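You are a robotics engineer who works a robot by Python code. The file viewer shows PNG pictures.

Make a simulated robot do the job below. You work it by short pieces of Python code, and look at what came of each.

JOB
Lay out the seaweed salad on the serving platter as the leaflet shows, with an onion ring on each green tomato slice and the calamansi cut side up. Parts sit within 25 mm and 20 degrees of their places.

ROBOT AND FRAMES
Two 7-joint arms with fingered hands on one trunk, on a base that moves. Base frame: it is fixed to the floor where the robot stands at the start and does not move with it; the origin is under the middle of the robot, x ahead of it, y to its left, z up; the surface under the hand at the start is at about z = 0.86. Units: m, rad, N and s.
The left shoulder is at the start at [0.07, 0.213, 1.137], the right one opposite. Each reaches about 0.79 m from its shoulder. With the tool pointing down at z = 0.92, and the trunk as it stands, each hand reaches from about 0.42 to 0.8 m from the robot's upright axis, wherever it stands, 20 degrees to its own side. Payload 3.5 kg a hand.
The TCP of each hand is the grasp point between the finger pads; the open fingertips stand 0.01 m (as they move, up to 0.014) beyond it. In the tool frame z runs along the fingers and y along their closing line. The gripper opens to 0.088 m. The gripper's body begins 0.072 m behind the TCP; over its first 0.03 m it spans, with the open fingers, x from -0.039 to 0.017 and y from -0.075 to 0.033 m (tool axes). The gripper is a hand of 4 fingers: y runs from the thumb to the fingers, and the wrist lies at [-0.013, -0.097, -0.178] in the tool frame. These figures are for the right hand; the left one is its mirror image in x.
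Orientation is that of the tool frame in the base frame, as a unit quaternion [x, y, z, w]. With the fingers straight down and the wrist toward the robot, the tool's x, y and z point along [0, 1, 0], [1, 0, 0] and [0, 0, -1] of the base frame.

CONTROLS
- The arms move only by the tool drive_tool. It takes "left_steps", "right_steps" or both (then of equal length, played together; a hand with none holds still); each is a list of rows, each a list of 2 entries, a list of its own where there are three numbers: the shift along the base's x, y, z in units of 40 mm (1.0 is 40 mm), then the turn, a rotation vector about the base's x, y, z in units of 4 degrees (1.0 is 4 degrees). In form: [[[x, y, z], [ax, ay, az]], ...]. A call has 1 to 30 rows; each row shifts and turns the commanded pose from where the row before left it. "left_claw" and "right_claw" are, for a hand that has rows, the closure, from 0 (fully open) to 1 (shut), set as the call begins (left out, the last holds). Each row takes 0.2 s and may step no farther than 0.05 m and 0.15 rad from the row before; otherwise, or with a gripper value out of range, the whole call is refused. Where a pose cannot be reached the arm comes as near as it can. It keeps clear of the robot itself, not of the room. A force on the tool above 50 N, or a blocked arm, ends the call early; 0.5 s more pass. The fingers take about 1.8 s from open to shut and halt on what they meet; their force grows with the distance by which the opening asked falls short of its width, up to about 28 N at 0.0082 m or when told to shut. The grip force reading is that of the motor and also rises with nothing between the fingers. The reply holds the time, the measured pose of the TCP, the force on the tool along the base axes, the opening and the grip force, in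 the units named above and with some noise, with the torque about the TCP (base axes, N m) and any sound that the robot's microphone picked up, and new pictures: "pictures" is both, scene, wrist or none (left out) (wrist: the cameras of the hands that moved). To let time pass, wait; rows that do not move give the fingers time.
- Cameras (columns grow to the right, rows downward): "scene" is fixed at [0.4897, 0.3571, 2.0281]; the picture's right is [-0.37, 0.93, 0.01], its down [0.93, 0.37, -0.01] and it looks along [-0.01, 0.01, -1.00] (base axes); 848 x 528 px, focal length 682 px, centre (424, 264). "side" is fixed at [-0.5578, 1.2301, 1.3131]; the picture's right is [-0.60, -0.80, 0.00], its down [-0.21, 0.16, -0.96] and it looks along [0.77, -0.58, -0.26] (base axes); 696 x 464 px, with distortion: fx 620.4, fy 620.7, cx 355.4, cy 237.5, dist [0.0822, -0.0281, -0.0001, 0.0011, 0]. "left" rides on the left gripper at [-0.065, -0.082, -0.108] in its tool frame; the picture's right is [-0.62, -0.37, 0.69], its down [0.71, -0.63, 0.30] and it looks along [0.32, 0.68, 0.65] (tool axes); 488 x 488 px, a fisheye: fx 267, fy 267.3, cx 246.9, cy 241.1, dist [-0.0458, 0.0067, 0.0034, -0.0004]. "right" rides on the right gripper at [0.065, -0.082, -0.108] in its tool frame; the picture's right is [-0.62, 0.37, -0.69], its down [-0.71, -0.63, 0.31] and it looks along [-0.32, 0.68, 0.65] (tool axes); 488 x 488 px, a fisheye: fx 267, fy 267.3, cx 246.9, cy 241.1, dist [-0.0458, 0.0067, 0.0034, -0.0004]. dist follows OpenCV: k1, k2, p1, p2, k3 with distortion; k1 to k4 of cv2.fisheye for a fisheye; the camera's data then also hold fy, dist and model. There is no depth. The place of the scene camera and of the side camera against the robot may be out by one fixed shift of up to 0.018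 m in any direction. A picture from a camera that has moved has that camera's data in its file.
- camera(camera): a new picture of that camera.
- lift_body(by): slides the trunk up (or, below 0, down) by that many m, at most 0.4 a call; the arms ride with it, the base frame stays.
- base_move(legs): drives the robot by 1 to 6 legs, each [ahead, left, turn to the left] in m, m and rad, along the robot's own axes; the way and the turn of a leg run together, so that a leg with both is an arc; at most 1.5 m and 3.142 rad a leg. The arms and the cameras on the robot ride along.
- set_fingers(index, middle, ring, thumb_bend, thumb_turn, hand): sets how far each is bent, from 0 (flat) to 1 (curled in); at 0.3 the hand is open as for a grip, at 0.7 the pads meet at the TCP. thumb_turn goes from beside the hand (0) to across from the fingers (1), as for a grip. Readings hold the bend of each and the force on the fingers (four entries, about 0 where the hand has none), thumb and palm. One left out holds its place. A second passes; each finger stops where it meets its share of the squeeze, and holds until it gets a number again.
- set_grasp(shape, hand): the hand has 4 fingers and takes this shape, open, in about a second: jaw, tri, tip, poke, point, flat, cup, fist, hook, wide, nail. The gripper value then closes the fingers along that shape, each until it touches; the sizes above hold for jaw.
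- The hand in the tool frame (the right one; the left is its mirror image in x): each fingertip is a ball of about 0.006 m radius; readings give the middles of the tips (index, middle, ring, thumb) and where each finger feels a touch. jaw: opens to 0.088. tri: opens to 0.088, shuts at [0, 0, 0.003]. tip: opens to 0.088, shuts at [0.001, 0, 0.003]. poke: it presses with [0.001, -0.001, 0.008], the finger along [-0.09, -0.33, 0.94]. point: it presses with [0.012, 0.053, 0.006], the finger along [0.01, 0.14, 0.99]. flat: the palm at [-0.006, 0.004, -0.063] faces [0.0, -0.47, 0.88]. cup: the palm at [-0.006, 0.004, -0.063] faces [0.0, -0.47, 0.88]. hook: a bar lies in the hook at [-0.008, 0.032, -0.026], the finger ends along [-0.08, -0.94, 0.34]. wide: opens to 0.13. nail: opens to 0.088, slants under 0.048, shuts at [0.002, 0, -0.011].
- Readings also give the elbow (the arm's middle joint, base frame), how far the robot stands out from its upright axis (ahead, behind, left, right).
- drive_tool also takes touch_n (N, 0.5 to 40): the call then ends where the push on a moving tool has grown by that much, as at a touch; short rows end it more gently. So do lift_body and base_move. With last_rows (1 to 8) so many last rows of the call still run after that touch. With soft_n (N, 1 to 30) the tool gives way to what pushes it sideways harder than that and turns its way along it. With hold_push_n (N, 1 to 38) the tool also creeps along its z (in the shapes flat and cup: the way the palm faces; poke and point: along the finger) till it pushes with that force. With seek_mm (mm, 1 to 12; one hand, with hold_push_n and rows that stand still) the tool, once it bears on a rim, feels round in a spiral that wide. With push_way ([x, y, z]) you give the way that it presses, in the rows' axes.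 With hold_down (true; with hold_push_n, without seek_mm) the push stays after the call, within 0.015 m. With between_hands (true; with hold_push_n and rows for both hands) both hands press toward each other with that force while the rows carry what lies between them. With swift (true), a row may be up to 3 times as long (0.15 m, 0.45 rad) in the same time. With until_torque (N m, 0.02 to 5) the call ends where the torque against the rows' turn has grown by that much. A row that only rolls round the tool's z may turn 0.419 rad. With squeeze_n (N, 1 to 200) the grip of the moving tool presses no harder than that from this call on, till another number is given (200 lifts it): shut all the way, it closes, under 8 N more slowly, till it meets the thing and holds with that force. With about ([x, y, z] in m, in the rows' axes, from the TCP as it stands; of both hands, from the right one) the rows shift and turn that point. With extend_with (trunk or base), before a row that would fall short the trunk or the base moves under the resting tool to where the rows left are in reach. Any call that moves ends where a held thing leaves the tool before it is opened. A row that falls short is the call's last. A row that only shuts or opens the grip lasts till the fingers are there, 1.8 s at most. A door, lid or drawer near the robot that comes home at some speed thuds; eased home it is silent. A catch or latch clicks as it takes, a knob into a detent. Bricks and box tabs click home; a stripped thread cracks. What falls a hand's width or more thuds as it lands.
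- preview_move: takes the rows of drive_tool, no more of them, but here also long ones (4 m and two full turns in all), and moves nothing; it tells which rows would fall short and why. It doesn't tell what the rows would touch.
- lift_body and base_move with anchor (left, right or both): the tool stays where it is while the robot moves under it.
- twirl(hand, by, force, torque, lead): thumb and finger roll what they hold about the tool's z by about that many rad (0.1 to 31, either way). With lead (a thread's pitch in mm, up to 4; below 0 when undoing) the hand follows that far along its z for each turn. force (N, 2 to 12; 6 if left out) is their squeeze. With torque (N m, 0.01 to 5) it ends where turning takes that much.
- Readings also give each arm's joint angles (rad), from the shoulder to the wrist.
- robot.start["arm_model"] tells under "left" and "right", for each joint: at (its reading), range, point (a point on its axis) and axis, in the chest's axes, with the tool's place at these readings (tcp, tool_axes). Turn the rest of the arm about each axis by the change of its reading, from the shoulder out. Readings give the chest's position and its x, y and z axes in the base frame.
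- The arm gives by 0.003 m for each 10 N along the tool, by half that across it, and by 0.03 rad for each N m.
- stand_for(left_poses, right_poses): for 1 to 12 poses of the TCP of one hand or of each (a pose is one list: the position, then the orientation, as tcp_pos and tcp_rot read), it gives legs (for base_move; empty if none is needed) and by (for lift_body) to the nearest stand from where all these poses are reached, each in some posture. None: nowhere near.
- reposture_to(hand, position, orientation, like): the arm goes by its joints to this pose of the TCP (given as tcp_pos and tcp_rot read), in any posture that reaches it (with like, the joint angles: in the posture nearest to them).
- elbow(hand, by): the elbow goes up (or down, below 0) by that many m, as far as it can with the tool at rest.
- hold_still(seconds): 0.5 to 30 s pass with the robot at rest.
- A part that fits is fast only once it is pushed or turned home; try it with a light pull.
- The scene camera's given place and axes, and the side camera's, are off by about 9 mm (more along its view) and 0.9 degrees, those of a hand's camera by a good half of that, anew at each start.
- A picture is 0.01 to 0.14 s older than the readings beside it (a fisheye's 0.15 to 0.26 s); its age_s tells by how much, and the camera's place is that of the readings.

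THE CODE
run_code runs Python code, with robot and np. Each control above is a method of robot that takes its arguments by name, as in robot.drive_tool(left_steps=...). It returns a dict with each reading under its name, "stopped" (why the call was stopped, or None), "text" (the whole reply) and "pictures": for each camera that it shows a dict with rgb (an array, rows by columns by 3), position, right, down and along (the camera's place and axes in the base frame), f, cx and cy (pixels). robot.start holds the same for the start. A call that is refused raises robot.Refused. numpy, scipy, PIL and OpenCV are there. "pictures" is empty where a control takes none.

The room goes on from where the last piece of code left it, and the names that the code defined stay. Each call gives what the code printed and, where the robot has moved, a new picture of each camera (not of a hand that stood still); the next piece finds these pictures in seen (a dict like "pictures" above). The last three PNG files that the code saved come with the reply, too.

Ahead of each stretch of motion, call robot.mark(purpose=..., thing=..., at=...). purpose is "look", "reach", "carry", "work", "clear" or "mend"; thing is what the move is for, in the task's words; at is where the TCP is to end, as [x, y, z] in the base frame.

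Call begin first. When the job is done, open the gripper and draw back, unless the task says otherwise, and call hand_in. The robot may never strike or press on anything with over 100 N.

Request:
begin()

```text
The code runs in /workdir/runs/start0.
t: 0.0
left_tcp_pos: [0.3847, 0.4102, 1.1179]
left_tcp_rot: [0.708, 0.707, -0.002, 0.001]
left_contact_force: [-1.0, 0.3, -0.2]
left_wrist_torque: [0.0, -0.03, 0.0]
left_grip_width: 0.088
left_grasp_force: 0.0
left_shape: jaw
left_bend: [0.3, 0.3, 0.3, 0.3, 0.97]
left_finger forces: [0.1, 0.0, 0.0, 0.1, 0.1, 0.0]
left_fingertips: [[-0.0051, 0.0496, 0.0019], [0.0091, 0.0493, 0.0028], [0.0232, 0.0493, 0.0], [-0.0001, -0.0493, 0.0013]]
left_joint angles: [2.964, -0.047, -1.056, 2.086, -0.808, -0.44, -0.443]
left_elbow: [0.1364, 0.2244, 1.4295]
right_tcp_pos: [0.5193, 0.0591, 1.1904]
right_tcp_rot: [0.707, 0.707, -0.001, 0.0]
right_contact_force: [0.9, 0.2, 1.2]
right_wrist_torque: [0.01, -0.01, 0.03]
right_grip_width: 0.0875
right_grasp_force: 0.1
right_shape: jaw
right_bend: [0.3, 0.3, 0.3, 0.3, 0.97]
right_finger forces: [0.0, 0.0, 0.0, 0.0, 0.0, 0.0]
right_fingertips: [[0.0049, 0.0493, 0.002], [-0.0084, 0.0504, 0.0033], [-0.0227, 0.0503, -0.0003], [-0.0002, -0.0504, 0.0018]]
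right_joint angles: [2.627, -0.199, 1.004, 1.182, 1.103, -0.609, -0.161]
right_elbow: [0.2263, -0.1314, 1.3768]
trunk travel left (down, up): [-0.7, 0.14]
robot x, y, heading: [0.0011, 0.0008, 0.001]
stands out: [0.584, 0.265, 0.471, 0.274]
chest position: [0.0022, 0.0016, 1.1362]
chest axes: [[1.0, 0.0, -0.0023], [0.0, 1.0, -0.0014], [0.0023, 0.0014, 1.0]]
at 0 s; pictures: scene, right, left, side
```

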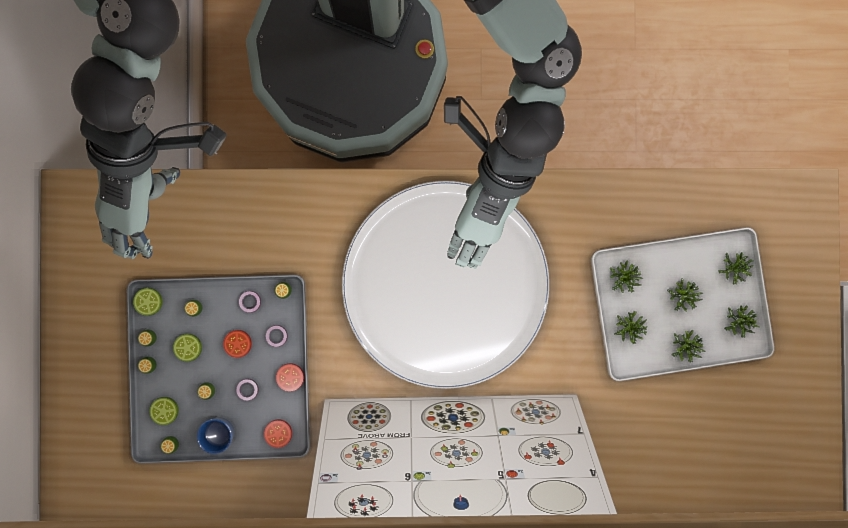

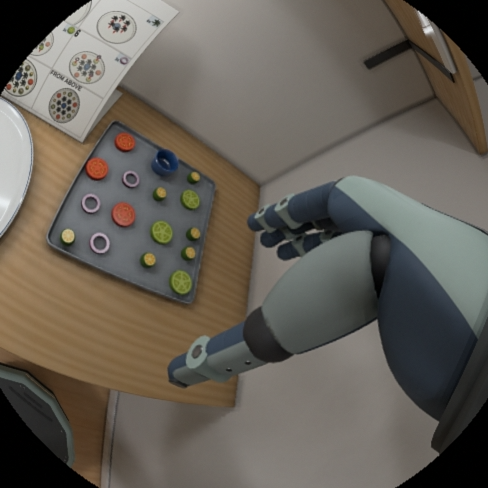

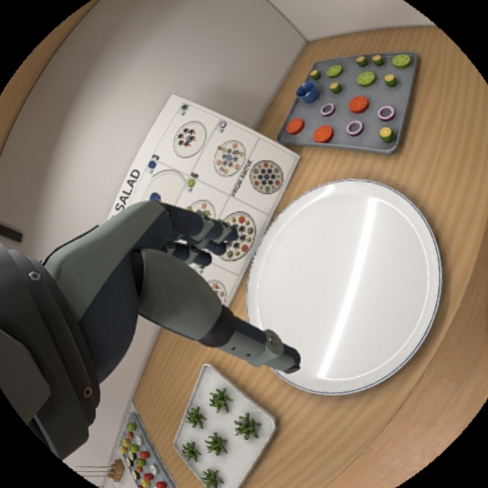

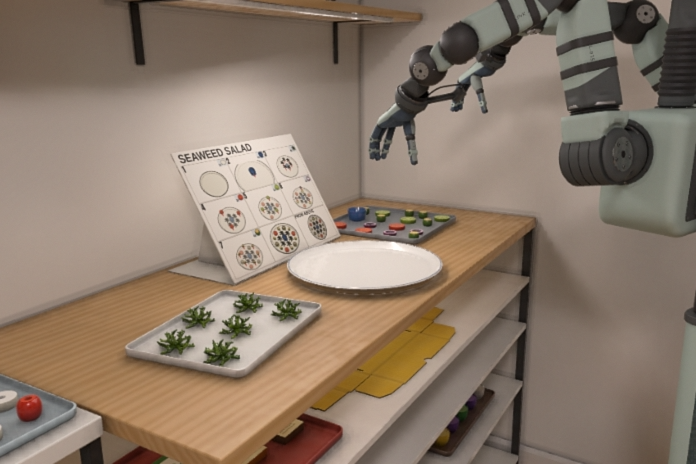

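```python
import cv2, numpy as np
from PIL import Image
print(robot.start.keys())
P0=robot.start['pictures']
for k,v in P0.items():
    print(k,{a:(b if a!='rgb' else b.shape) for a,b in v.items()})
print(robot.start['arm_model'])
def crop(img,x0,y0,x1,y1,s,name=None,rot=0,interp=cv2.INTER_CUBIC):
    c=cv2.resize(np.ascontiguousarray(img[y0:y1,x0:x1]),None,fx=s,fy=s,interpolation=interp)
    if rot: c=np.rot90(c,rot)
    if name: Image.fromarray(np.ascontiguousarray(c)).save(name)
    return c
crop(P0['scene']['rgb'],295,385,625,528,4,'a.png',2)
crop(P0['side']['rgb'],160,120,360,300,5,'b.png')
crop(P0['scene']['rgb'],115,265,325,470,5,'c.png')
```

```text
dict_keys(['stopped', 'text', 't', 'left_tcp_pos', 'left_tcp_rot', 'left_contact_force', 'left_wrist_torque', 'left_grip_width', 'left_grasp_force', 'left_shape', 'left_bend', 'left_finger forces', 'left_fingertips', 'left_joint angles', 'left_elbow', 'right_tcp_pos', 'right_tcp_rot', 'right_contact_force', 'right_wrist_torque', 'right_grip_width', 'right_grasp_force', 'right_shape', 'right_bend', 'right_finger forces', 'right_fingertips', 'right_joint angles', 'right_elbow', 'trunk travel left (down, up)', 'robot x, y, heading', 'stands out', 'chest position', 'chest axes', 'pictures', 'arm_model'])
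scene {'position': array([0.4897, 0.3571, 2.0281]), 'right': array([-0.3711,  0.9285,  0.0132]), 'down': array([ 0.9285,  0.3712, -0.0073]), 'along': array([-0.0117,  0.0095, -0.9999]), 'f': 682.1, 'cx': 424.0, 'cy': 264.0, 'age_s': 0.051, 'rgb': (528, 848, 3)}
right {'position': array([0.438 , 0.1255, 1.2975]), 'right': array([ 0.3691, -0.6184,  0.6938]), 'down': array([-0.6301, -0.7152, -0.3024]), 'along': array([ 0.6832, -0.3256, -0.6536]), 'f': 267.0, 'cx': 246.9, 'cy': 241.1, 'fy': 267.3, 'dist': array([-0.0458,  0.0067,  0.0034, -0.0004]), 'model': 'fisheye', 'age_s': 0.217, 'rgb': (488, 488, 3)}
left {'position': array([0.3031, 0.3448, 1.2274]), 'right': array([-0.3687, -0.6211, -0.6916]), 'down': array([-0.6294,  0.7144, -0.3059]), 'along': array([ 0.6841,  0.3225, -0.6543]), 'f': 267.0, 'cx': 246.9, 'cy': 241.1, 'fy': 267.3, 'dist': array([-0.0458,  0.0067,  0.0034, -0.0004]), 'model': 'fisheye', 'age_s': 0.187, 'rgb': (488, 488, 3)}
side {'position': array([-0.5578,  1.2301,  1.3131]), 'right': array([-0.603 , -0.7977,  0.    ]), 'down': array([-0.2112,  0.1596, -0.9643]), 'along': array([ 0.7693, -0.5815, -0.2647]), 'f': 620.4, 'cx': 355.4, 'cy': 237.5, 'fy': 620.7, 'dist': array([ 0.0822, -0.0281, -0.0001,  0.0011,  0.    ]), 'model': 'radial', 'age_s': 0.03, 'rgb': (464, 696, 3)}
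{'left': {'at': [2.96427, -0.0466, -1.05523, 2.08637, -0.80774, -0.43912, -0.44331], 'range': [[-1.15192, 2.96706], [-0.40143, 2.56563], [-2.56563, 2.56563], [0.03491, 2.51327], [-1.46608, 1.46608], [-2.00713, 2.00713], [-3.00197, 3.00197]], 'point': [[0.0673, 0.1438, 0.0005], [0.0673, 0.2113, 0.0006], [0.0827, 0.207, 0.0877], [0.1329, 0.2222, 0.2896], [0.2203, 0.4062, 0.1976], [0.282, 0.4195, 0.1623], [0.3152, 0.4195, 0.1185]], 'axis': [[0.0, -1.0, -0.0014], [-0.9847, -0.0003, 0.1741], [-0.1739, 0.0481, -0.9836], [-0.8527, 0.4923, 0.1748], [0.3941, 0.3866, 0.8338], [0.3415, -0.9039, 0.2577], [-0.6048, -0.0014, 0.7964]], 'slides': [False, False, False, False, False, False, False], 'tcp': [0.3795, 0.4072, -0.0152], 'tool_axes': [[0.0001, 1.0, 0.0019], [1.0, -0.0001, 0.0037], [0.0037, 0.0019, -1.0]]}, 'right': {'at': [2.62637, -0.19949, 1.00374, 1.18124, 1.10287, -0.60964, -0.1597], 'range': [[-1.15192, 2.96706], [-0.40143, 2.56563], [-2.56563, 2.56563], [0.03491, 2.51327], [-1.46608, 1.46608], [-2.00713, 2.00713], [-3.00197, 3.00197]], 'point': [[0.0673, -0.147, 0.0001], [0.0673, -0.2145, 0.0], [0.1099, -0.1971, 0.0756], [0.2204, -0.1325, 0.2403], [0.3487, 0.0499, 0.2559], [0.4171, 0.0434, 0.2334], [0.4503, 0.0434, 0.1896]], 'axis': [[0.0, -1.0, -0.0014], [0.8713, 0.0007, -0.4908], [0.481, 0.197, 0.8543], [-0.7872, 0.526, 0.322], [-0.2984, 0.132, -0.9453], [-0.1266, -0.9871, -0.0979], [0.6047, 0.0014, -0.7965]], 'slides': [False, False, False, False, False, False, False], 'tcp': [0.5146, 0.0563, 0.0559], 'tool_axes': [[-0.0001, 1.0, 0.0017], [1.0, 0.0001, 0.0036], [0.0036, 0.0017, -1.0]]}}
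at 0 s; pictures: a.png, b.png, c.png
```

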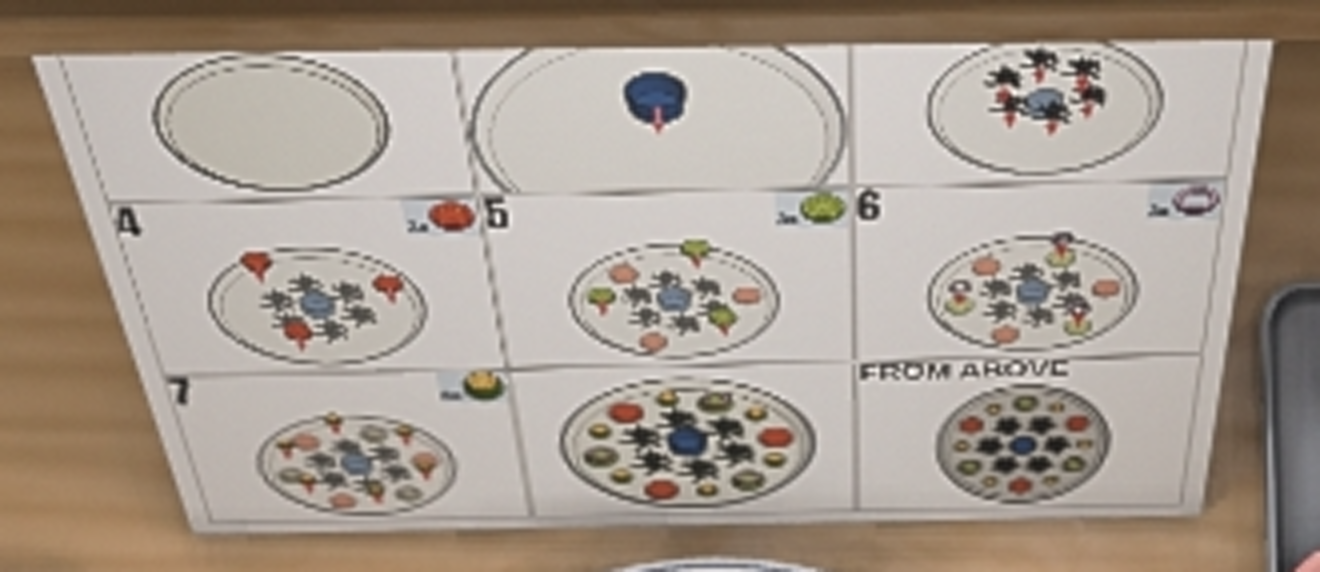

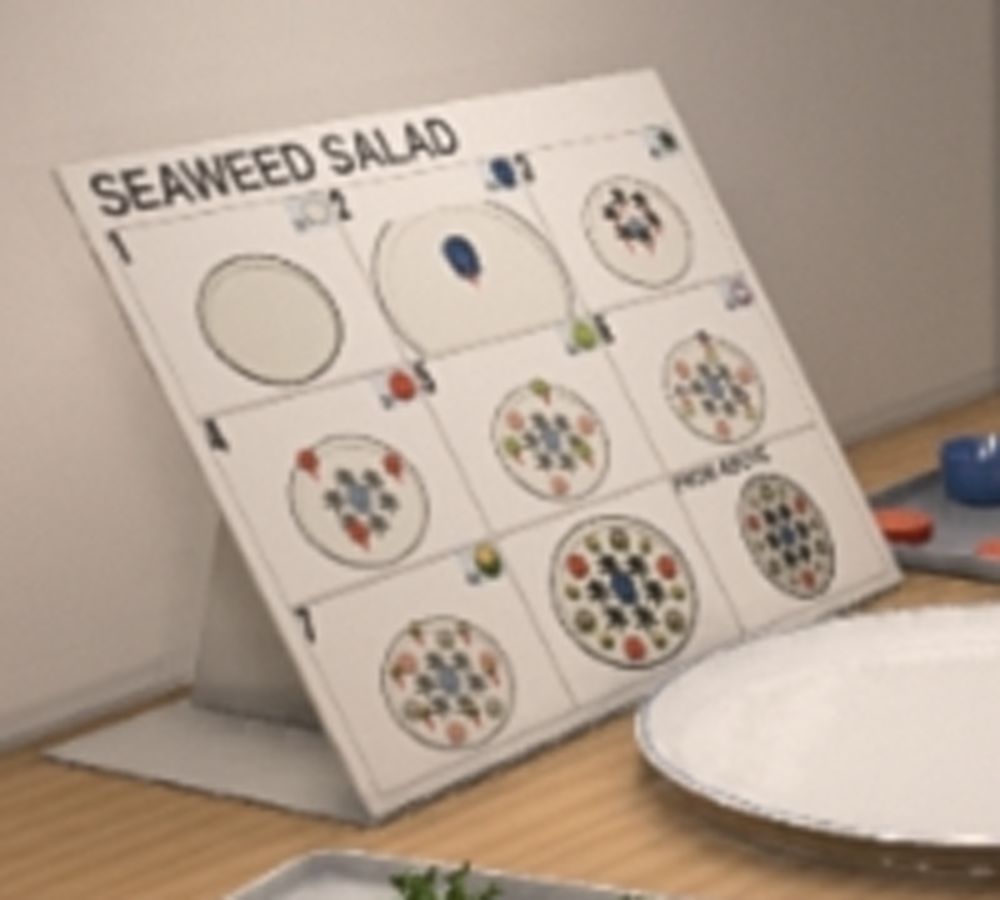

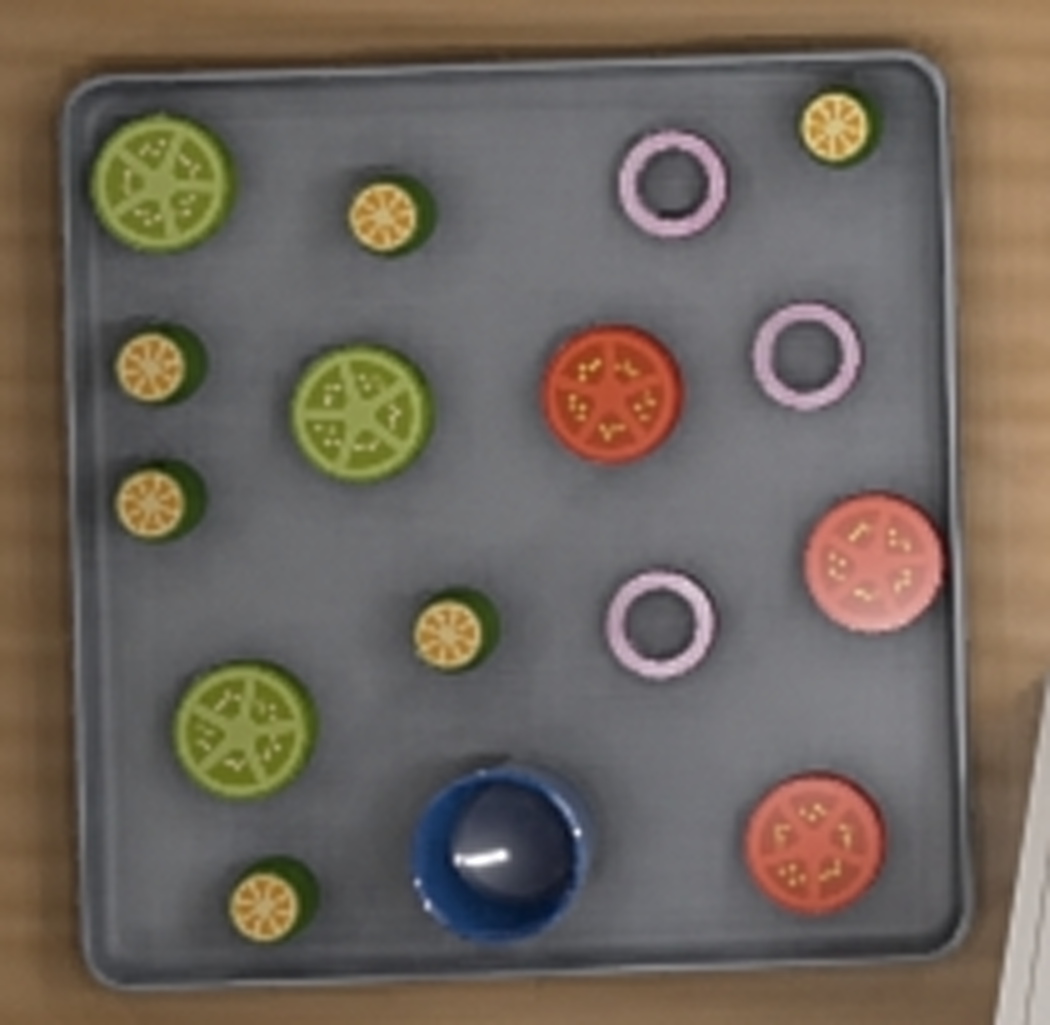

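```python
from scipy.spatial.transform import Rotation as Rot
def avgcam(name,n=8):
    acc=[];c=None
    for i in range(n):
        r=robot.camera(camera=name); c=r['pictures'][name]; acc.append(c['rgb'].astype(np.float32))
    c=dict(c); c['stack']=acc; c['rgb']=np.clip(np.mean(acc,0),0,255).astype(np.uint8); c['f32']=np.mean(acc,0)
    return c
C0={k:avgcam(k,8) for k in ['scene','side','left','right']}
for k in C0: print(k, np.std(np.array(C0[k]['stack']),0).mean())
def Rm(c): return np.array([c['right'],c['down'],c['along']])
def proj(c,P):
    P=np.atleast_2d(np.asarray(P,float)); X=(P-c['position'])@Rm(c).T
    fx=c['f']; fy=c.get('fy',fx); m=c.get('model')
    if m=='fisheye':
        r=np.hypot(X[:,0],X[:,1]); th=np.arctan2(r,X[:,2]); k=c['dist']
        td=th*(1+k[0]*th**2+k[1]*th**4+k[2]*th**6+k[3]*th**8); s=td/np.maximum(r,1e-12)
        x=X[:,0]*s;y=X[:,1]*s
    else:
        x=X[:,0]/X[:,2];y=X[:,1]/X[:,2]
        if m=='radial':
            k1,k2,p1,p2,k3=c['dist'];r2=x*x+y*y;d=1+k1*r2+k2*r2**2+k3*r2**3
            x,y=x*d+2*p1*x*y+p2*(r2+2*x*x), y*d+p1*(r2+2*y*y)+2*p2*x*y
    return np.stack([fx*x+c['cx'],fy*y+c['cy']],1)
def rays(c,uv):
    uv=np.atleast_2d(np.asarray(uv,float)); fx=c['f']; fy=c.get('fy',fx); m=c.get('model')
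    x=(uv[:,0]-c['cx'])/fx;y=(uv[:,1]-c['cy'])/fy
    if m=='fisheye':
        td=np.hypot(x,y);th=td.copy();k=c['dist']
        for i in range(20): th=td/(1+k[0]*th**2+k[1]*th**4+k[2]*th**6+k[3]*th**8)
        s=np.sin(th)/np.maximum(td,1e-12); D=np.stack([x*s,y*s,np.cos(th)],1)
    else:
        if m=='radial':
            k1,k2,p1,p2,k3=c['dist'];x0,y0=x.copy(),y.copy()
            for i in range(20):
                r2=x*x+y*y;d=1+k1*r2+k2*r2**2+k3*r2**3
                x,y=(x0-2*p1*x*y-p2*(r2+2*x*x))/d,(y0-p1*(r2+2*y*y)-2*p2*x*y)/d
        D=np.stack([x,y,np.ones_like(x)],1)
    D=D@np.linalg.inv(Rm(c)).T; return D/np.linalg.norm(D,axis=1)[:,None]
def onz(c,uv,z):
    D=rays(c,uv); t=(z-c['position'][2])/D[:,2]; return c['position']+D*t[:,None]
def tri(obs):
    A=np.zeros((3,3));b=np.zeros(3)
    for c,uv in obs:
        d=rays(c,uv)[0];M=np.eye(3)-np.outer(d,d);A+=M;b+=M@c['position']
    p=np.linalg.solve(A,b); return p,[np.round(proj(c,p)[0]-uv,1) for c,uv in obs]
def planeview(c,o,u,v,w,h,res,img=None):
    ii,jj=np.meshgrid(np.arange(int(w/res)),np.arange(int(h/res)))
    P=np.asarray(o)+ii.reshape(-1,1)*res*np.asarray(u)+jj.reshape(-1,1)*res*np.asarray(v)
    uv=proj(c,P).astype(np.float32).reshape(ii.shape+(2,))
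    return cv2.remap(c['rgb'] if img is None else img,uv[...,0],uv[...,1],cv2.INTER_CUBIC)
crop(C0['scene']['rgb'],335,393,500,440,9,'a.png',2)
crop(C0['left']['rgb'],150,40,440,260,5,'b.png')
crop(C0['right']['rgb'],0,60,240,320,5,'c.png')
```

```text
scene 0.6905528
side 0.7193329
left 2.988095
right 4.053441
at 0 s; pictures: a.png, b.png, c.png
```

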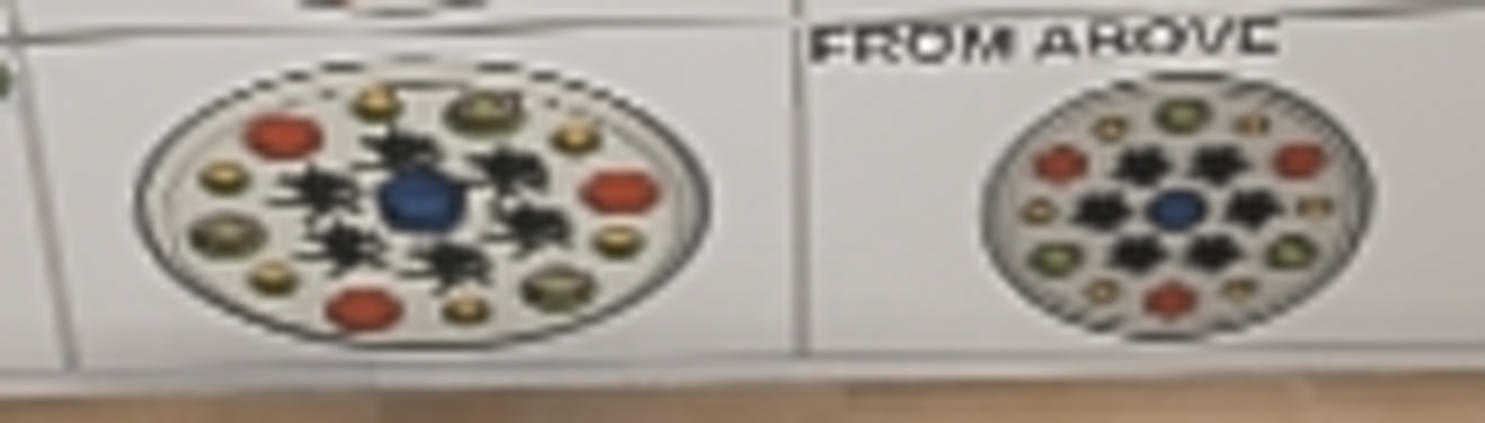

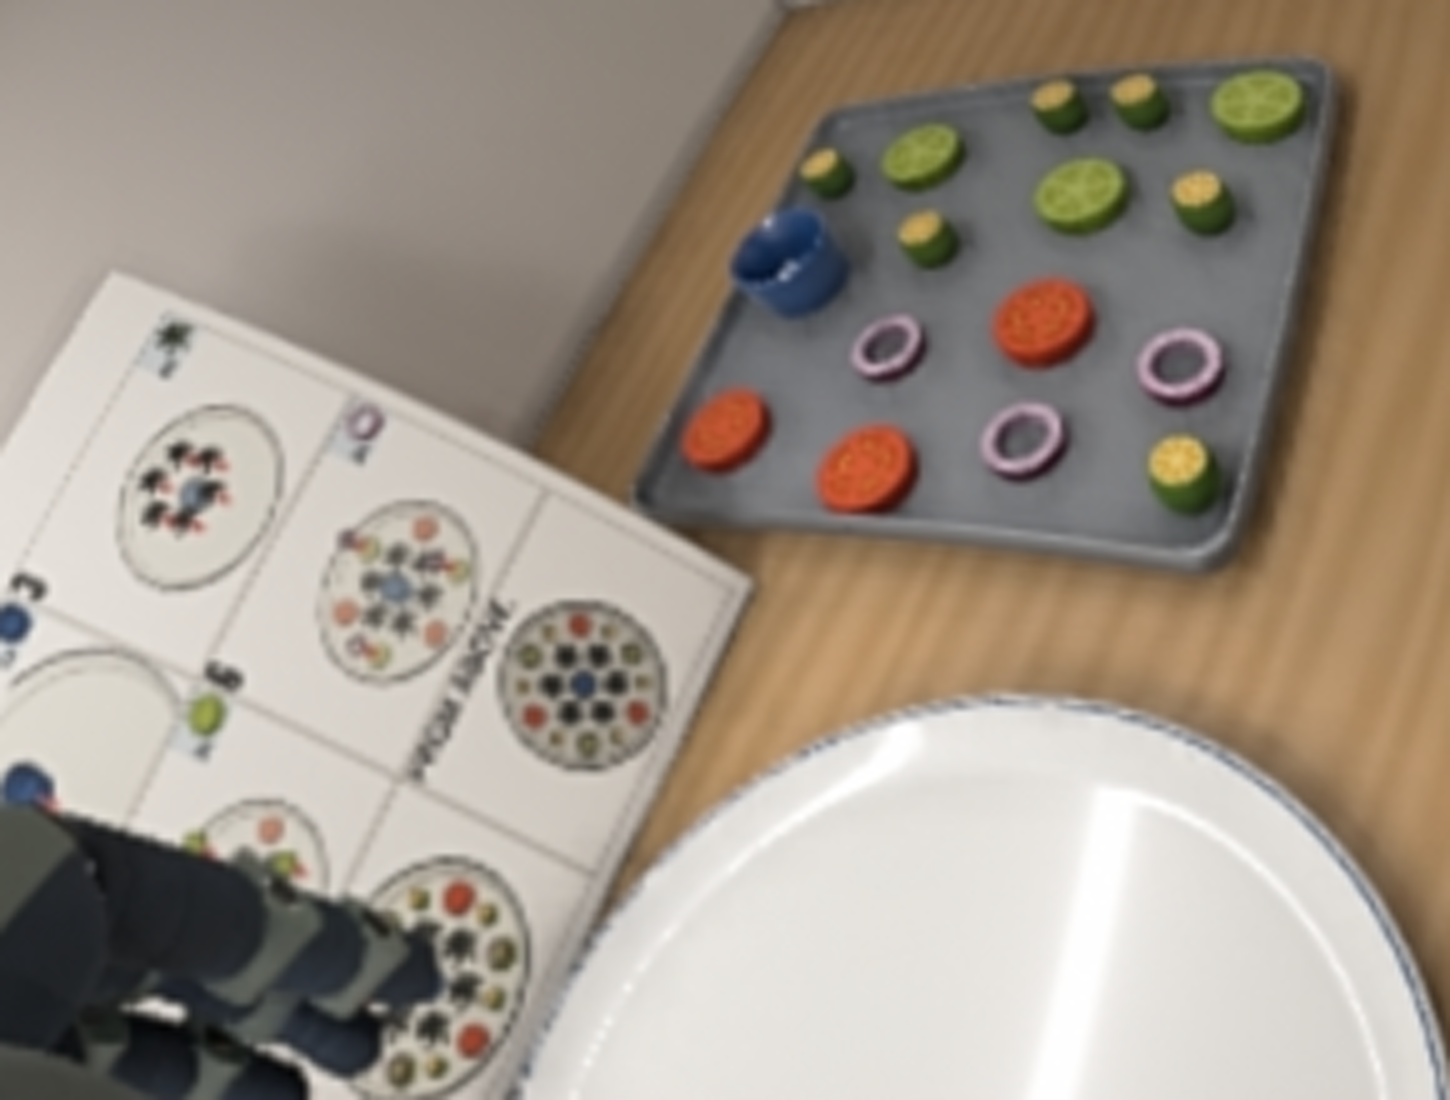

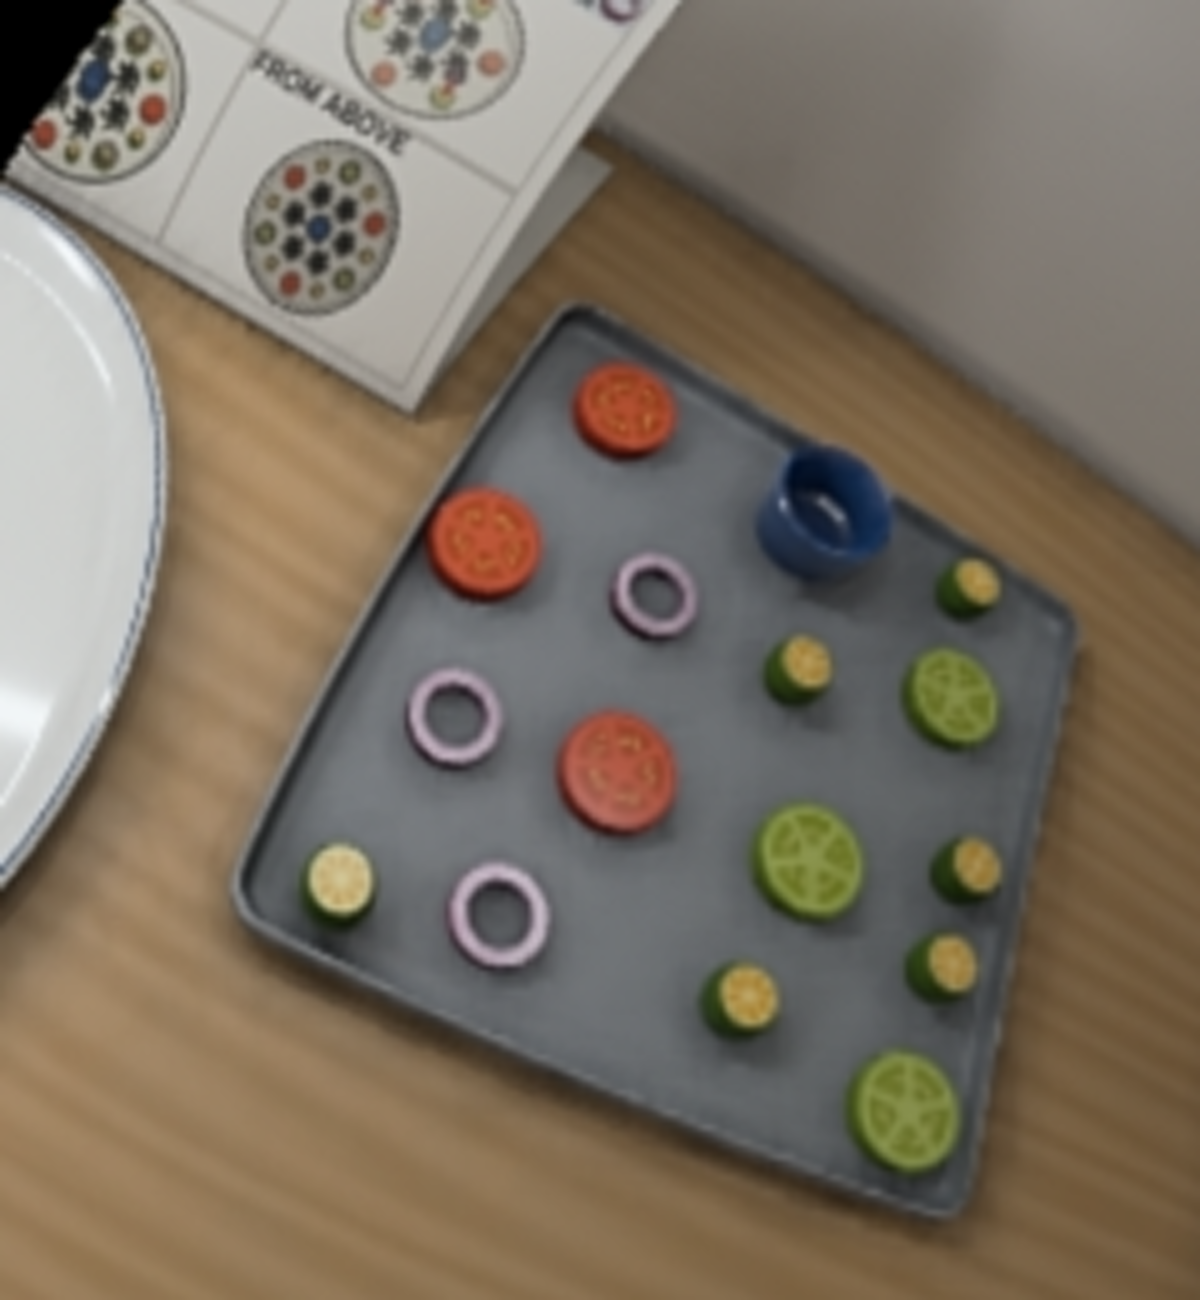

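```python
def un(p,o,s): return (np.array(p,float)+0.5)/s-0.5+np.array(o)
sc=dict(G1=(162,182),G2=(361,413),G3=(244,730),R1=(611,394),R2=(875,562),R3=(814,843),O1=(673,184),O2=(807,356),O3=(661,625),K1=(834,127),K2=(383,217),K3=(149,368),K4=(149,504),K5=(448,635),K6=(264,907))
lf=dict(G1=(1258,100),G2=(1080,190),G3=(922,152),R1=(1042,316),R2=(866,465),R3=(724,427),O1=(1180,361),O2=(1023,436),O3=(887,344),K1=(1178,461),K2=(1197,188),K3=(1134,89),K4=(1053,95),K5=(921,226),K6=(820,162))
rt=dict(G1=(906,1110),G2=(810,859),G3=(953,695),R1=(619,769),R2=(486,540),R3=(626,406),O1=(499,914),O2=(454,715),O3=(655,594),K1=(340,877),K2=(748,994),K3=(953,962),K4=(977,863),K5=(808,660),K6=(977,581))
OBS={}
for k in sc:
    OBS[k]={'scene':un(sc[k],(115,265),5),'left':un(lf[k],(150,40),5),'right':un(rt[k],(0,60),5)}
    p,e=tri([(C0[c],uv) for c,uv in OBS[k].items()]); print(k,p.round(4),e)
crop(C0['side']['rgb'],280,185,470,300,7,'a.png')
crop(C0['side']['rgb'],115,275,335,390,6,'b.png')
crop(C0['scene']['rgb'],585,220,785,390,6,'c.png')
```

```text
G1 [ 0.7081 -0.0361  0.8396] [array([10.5,  0.8]), array([2.6, 1. ]), array([8.9, 0.2])]
G2 [0.7529 0.0618 0.848 ] [array([12.1,  0.1]), array([1.7, 0. ]), array([9. , 1.4])]
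G3 [0.87   0.0653 0.8482] [array([11.8,  0.8]), array([ 1. , -0.1]), array([7.3, 2.4])]
R1 [0.7099 0.1415 0.857 ] [array([13.3, -1.6]), array([ 1.2, -0.9]), array([9.9, 1.5])]
R2 [0.7249 0.2462 0.866 ] [array([13.3, -3.6]), array([ 0.2, -1.7]), array([9.3, 1.7])]
R3 [0.8229 0.2634 0.8631] [array([13.7, -2.8]), array([ 0.1, -1.6]), array([8.1, 2.4])]
O1 [0.6338 0.1344 0.8583] [array([13.5, -2.5]), array([ 1.5, -1.3]), array([10.9,  0.4])]
O2 [0.6694 0.1991 0.8626] [array([13.7, -3.3]), array([ 0.8, -1.9]), array([10.2,  1.1])]
O3 [0.7763 0.1866 0.8569] [array([13.4, -2. ]), array([ 0.7, -1. ]), array([9., 2.])]
K1 [0.5915 0.1814 0.8764] [array([14.3, -3.6]), array([ 1.3, -2.8]), array([11.2,  0.2])]
K2 [0.6852 0.0462 0.8574] [array([12.3, -0.3]), array([2.1, 0.2]), array([10.2,  0.7])]
K3 [ 0.7676 -0.0119  0.8506] [array([10.8,  1.3]), array([2.2, 0.6]), array([8.2, 1.2])]
K4 [0.8104 0.007  0.8529] [array([11.2,  1.6]), array([1.7, 0.2]), array([7.7, 1.9])]
K5 [0.8074 0.1218 0.8631] [array([12.8, -0.4]), array([ 0.8, -0.5]), array([8.4, 2.5])]
K6 [0.9186 0.0977 0.8607] [array([12.3,  0.6]), array([ 0.8, -0.4]), array([6.9, 2.6])]
at 0 s; pictures: a.png, b.png, c.png
```

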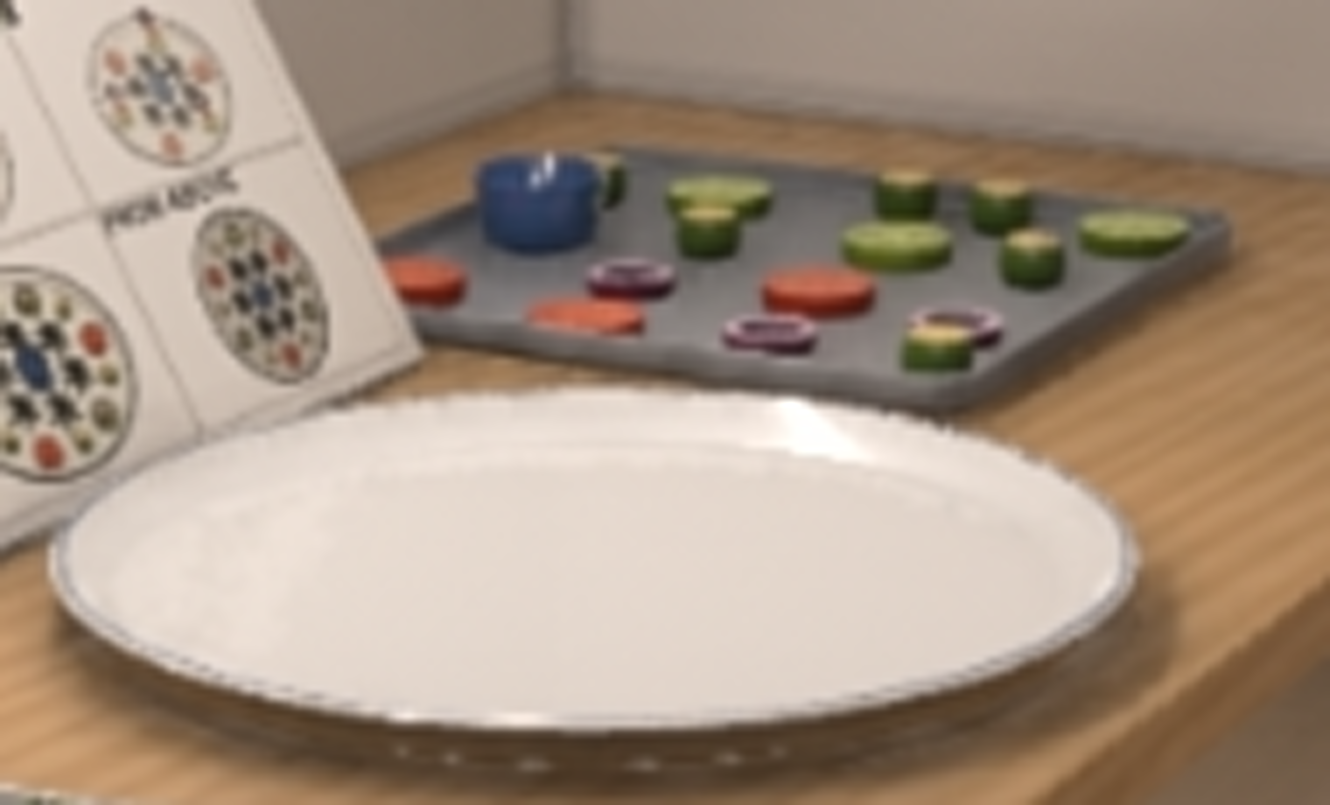

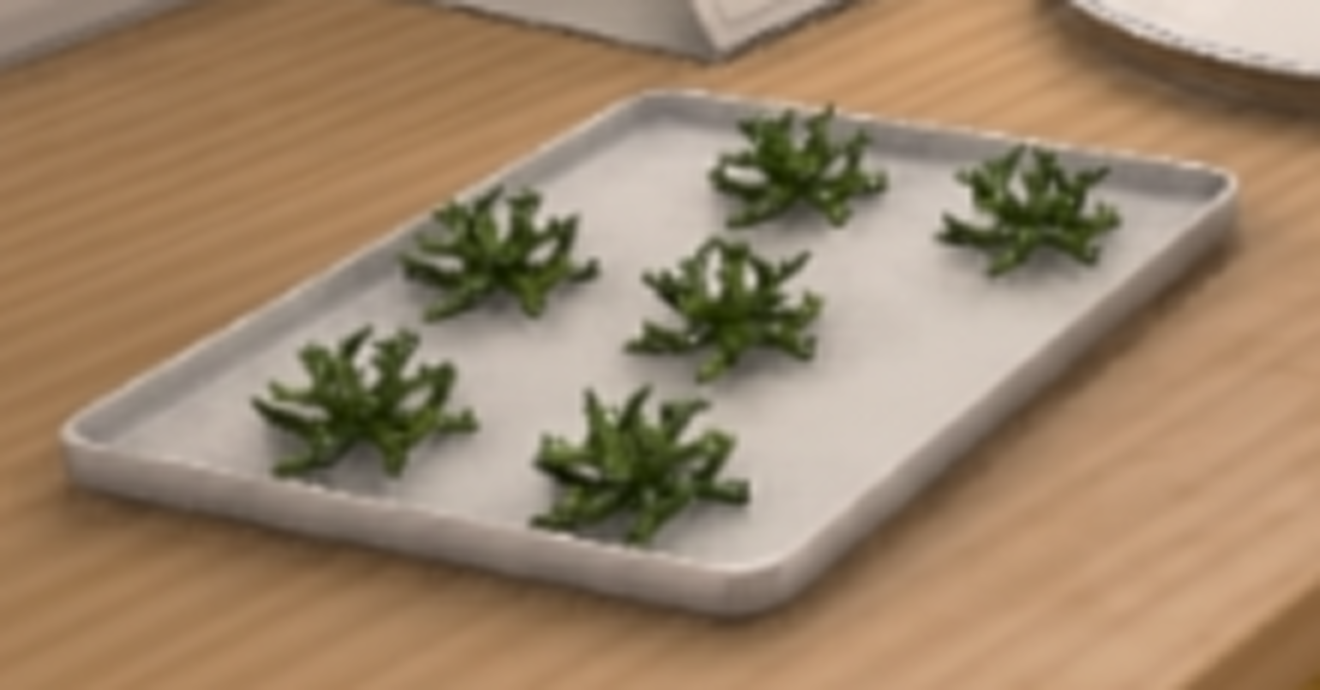

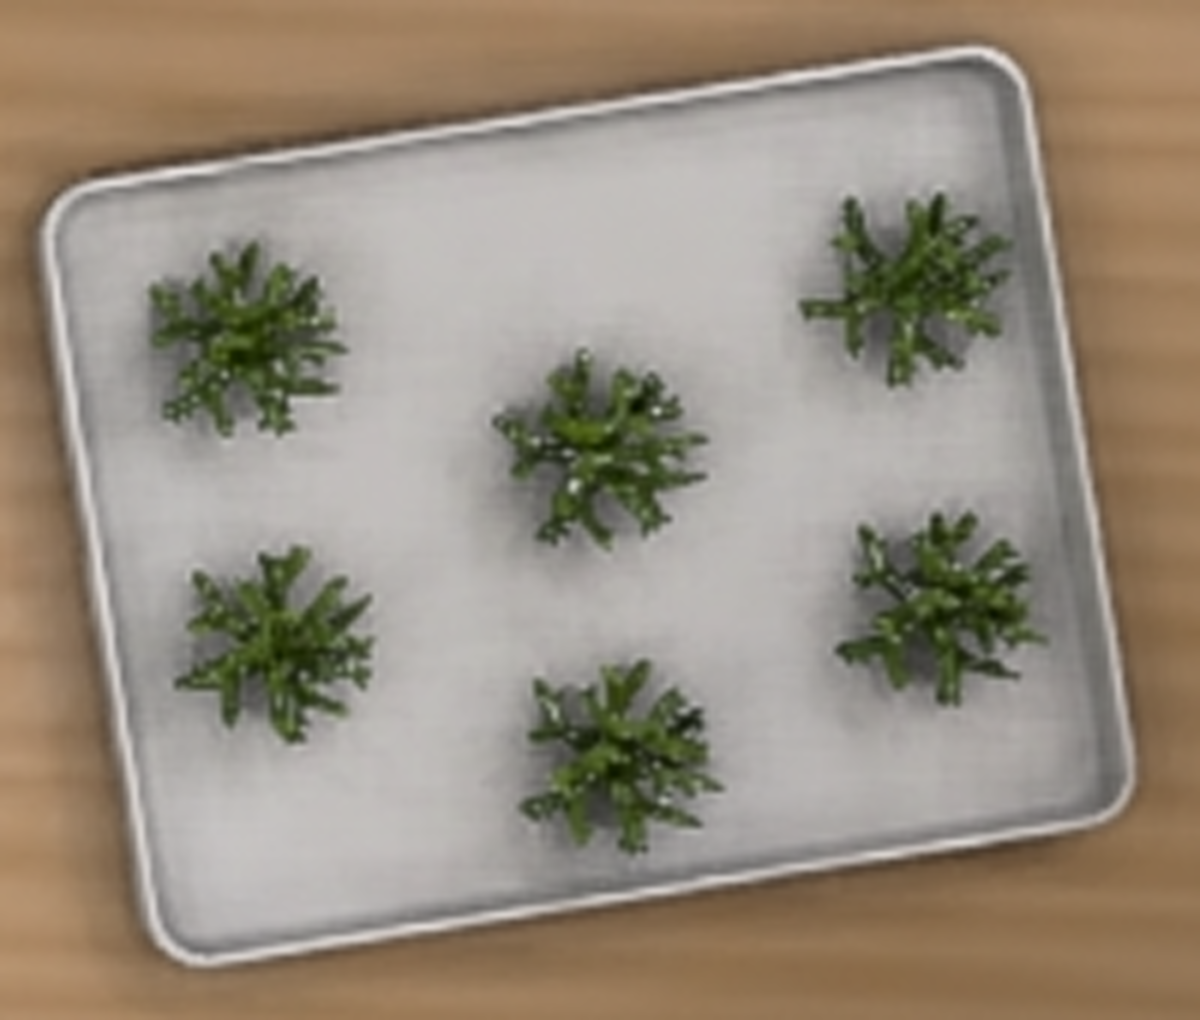

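```python
S0=robot.start
def pose(r,h): return np.array(r[h+'_tcp_pos'],float),Rot.from_quat(r[h+'_tcp_rot']).as_matrix()
def tips(r,h):
    p,R=pose(r,h); return p+np.array(r[h+'_fingertips'])@R.T
def cropmark(c,box,s,pts=(),name=None,gam=1.0,rad=3):
    im=(255*(c['rgb']/255.)**gam).astype(np.uint8)
    o=crop(im,*box,s).copy()
    if len(pts):
        for uv in proj(c,pts):
            q=(uv-box[:2]+0.5)*s-0.5; cv2.circle(o,(int(q[0]),int(q[1])),rad,(255,0,255),-1)
    if name: Image.fromarray(o).save(name)
    return o
T=np.vstack([tips(S0,'left'),tips(S0,'right')])
a=cropmark(C0['scene'],np.array([90,150,200,270]),6,T,gam=.7);b=cropmark(C0['scene'],np.array([420,160,530,280]),6,T,gam=.7)
Image.fromarray(np.hstack([a,b])).save('a.png')
cropmark(C0['side'],np.array([355,55,505,175]),8,T,'b.png',gam=.7)
a=cropmark(C0['left'],np.array([160,190,320,400]),4,tips(S0,'left'),gam=.6);b=cropmark(C0['right'],np.array([155,190,315,400]),4,tips(S0,'right'),gam=.6)
Image.fromarray(np.hstack([a,b])).save('c.png')
```

```text
at 0 s; pictures: a.png, b.png, c.png
```

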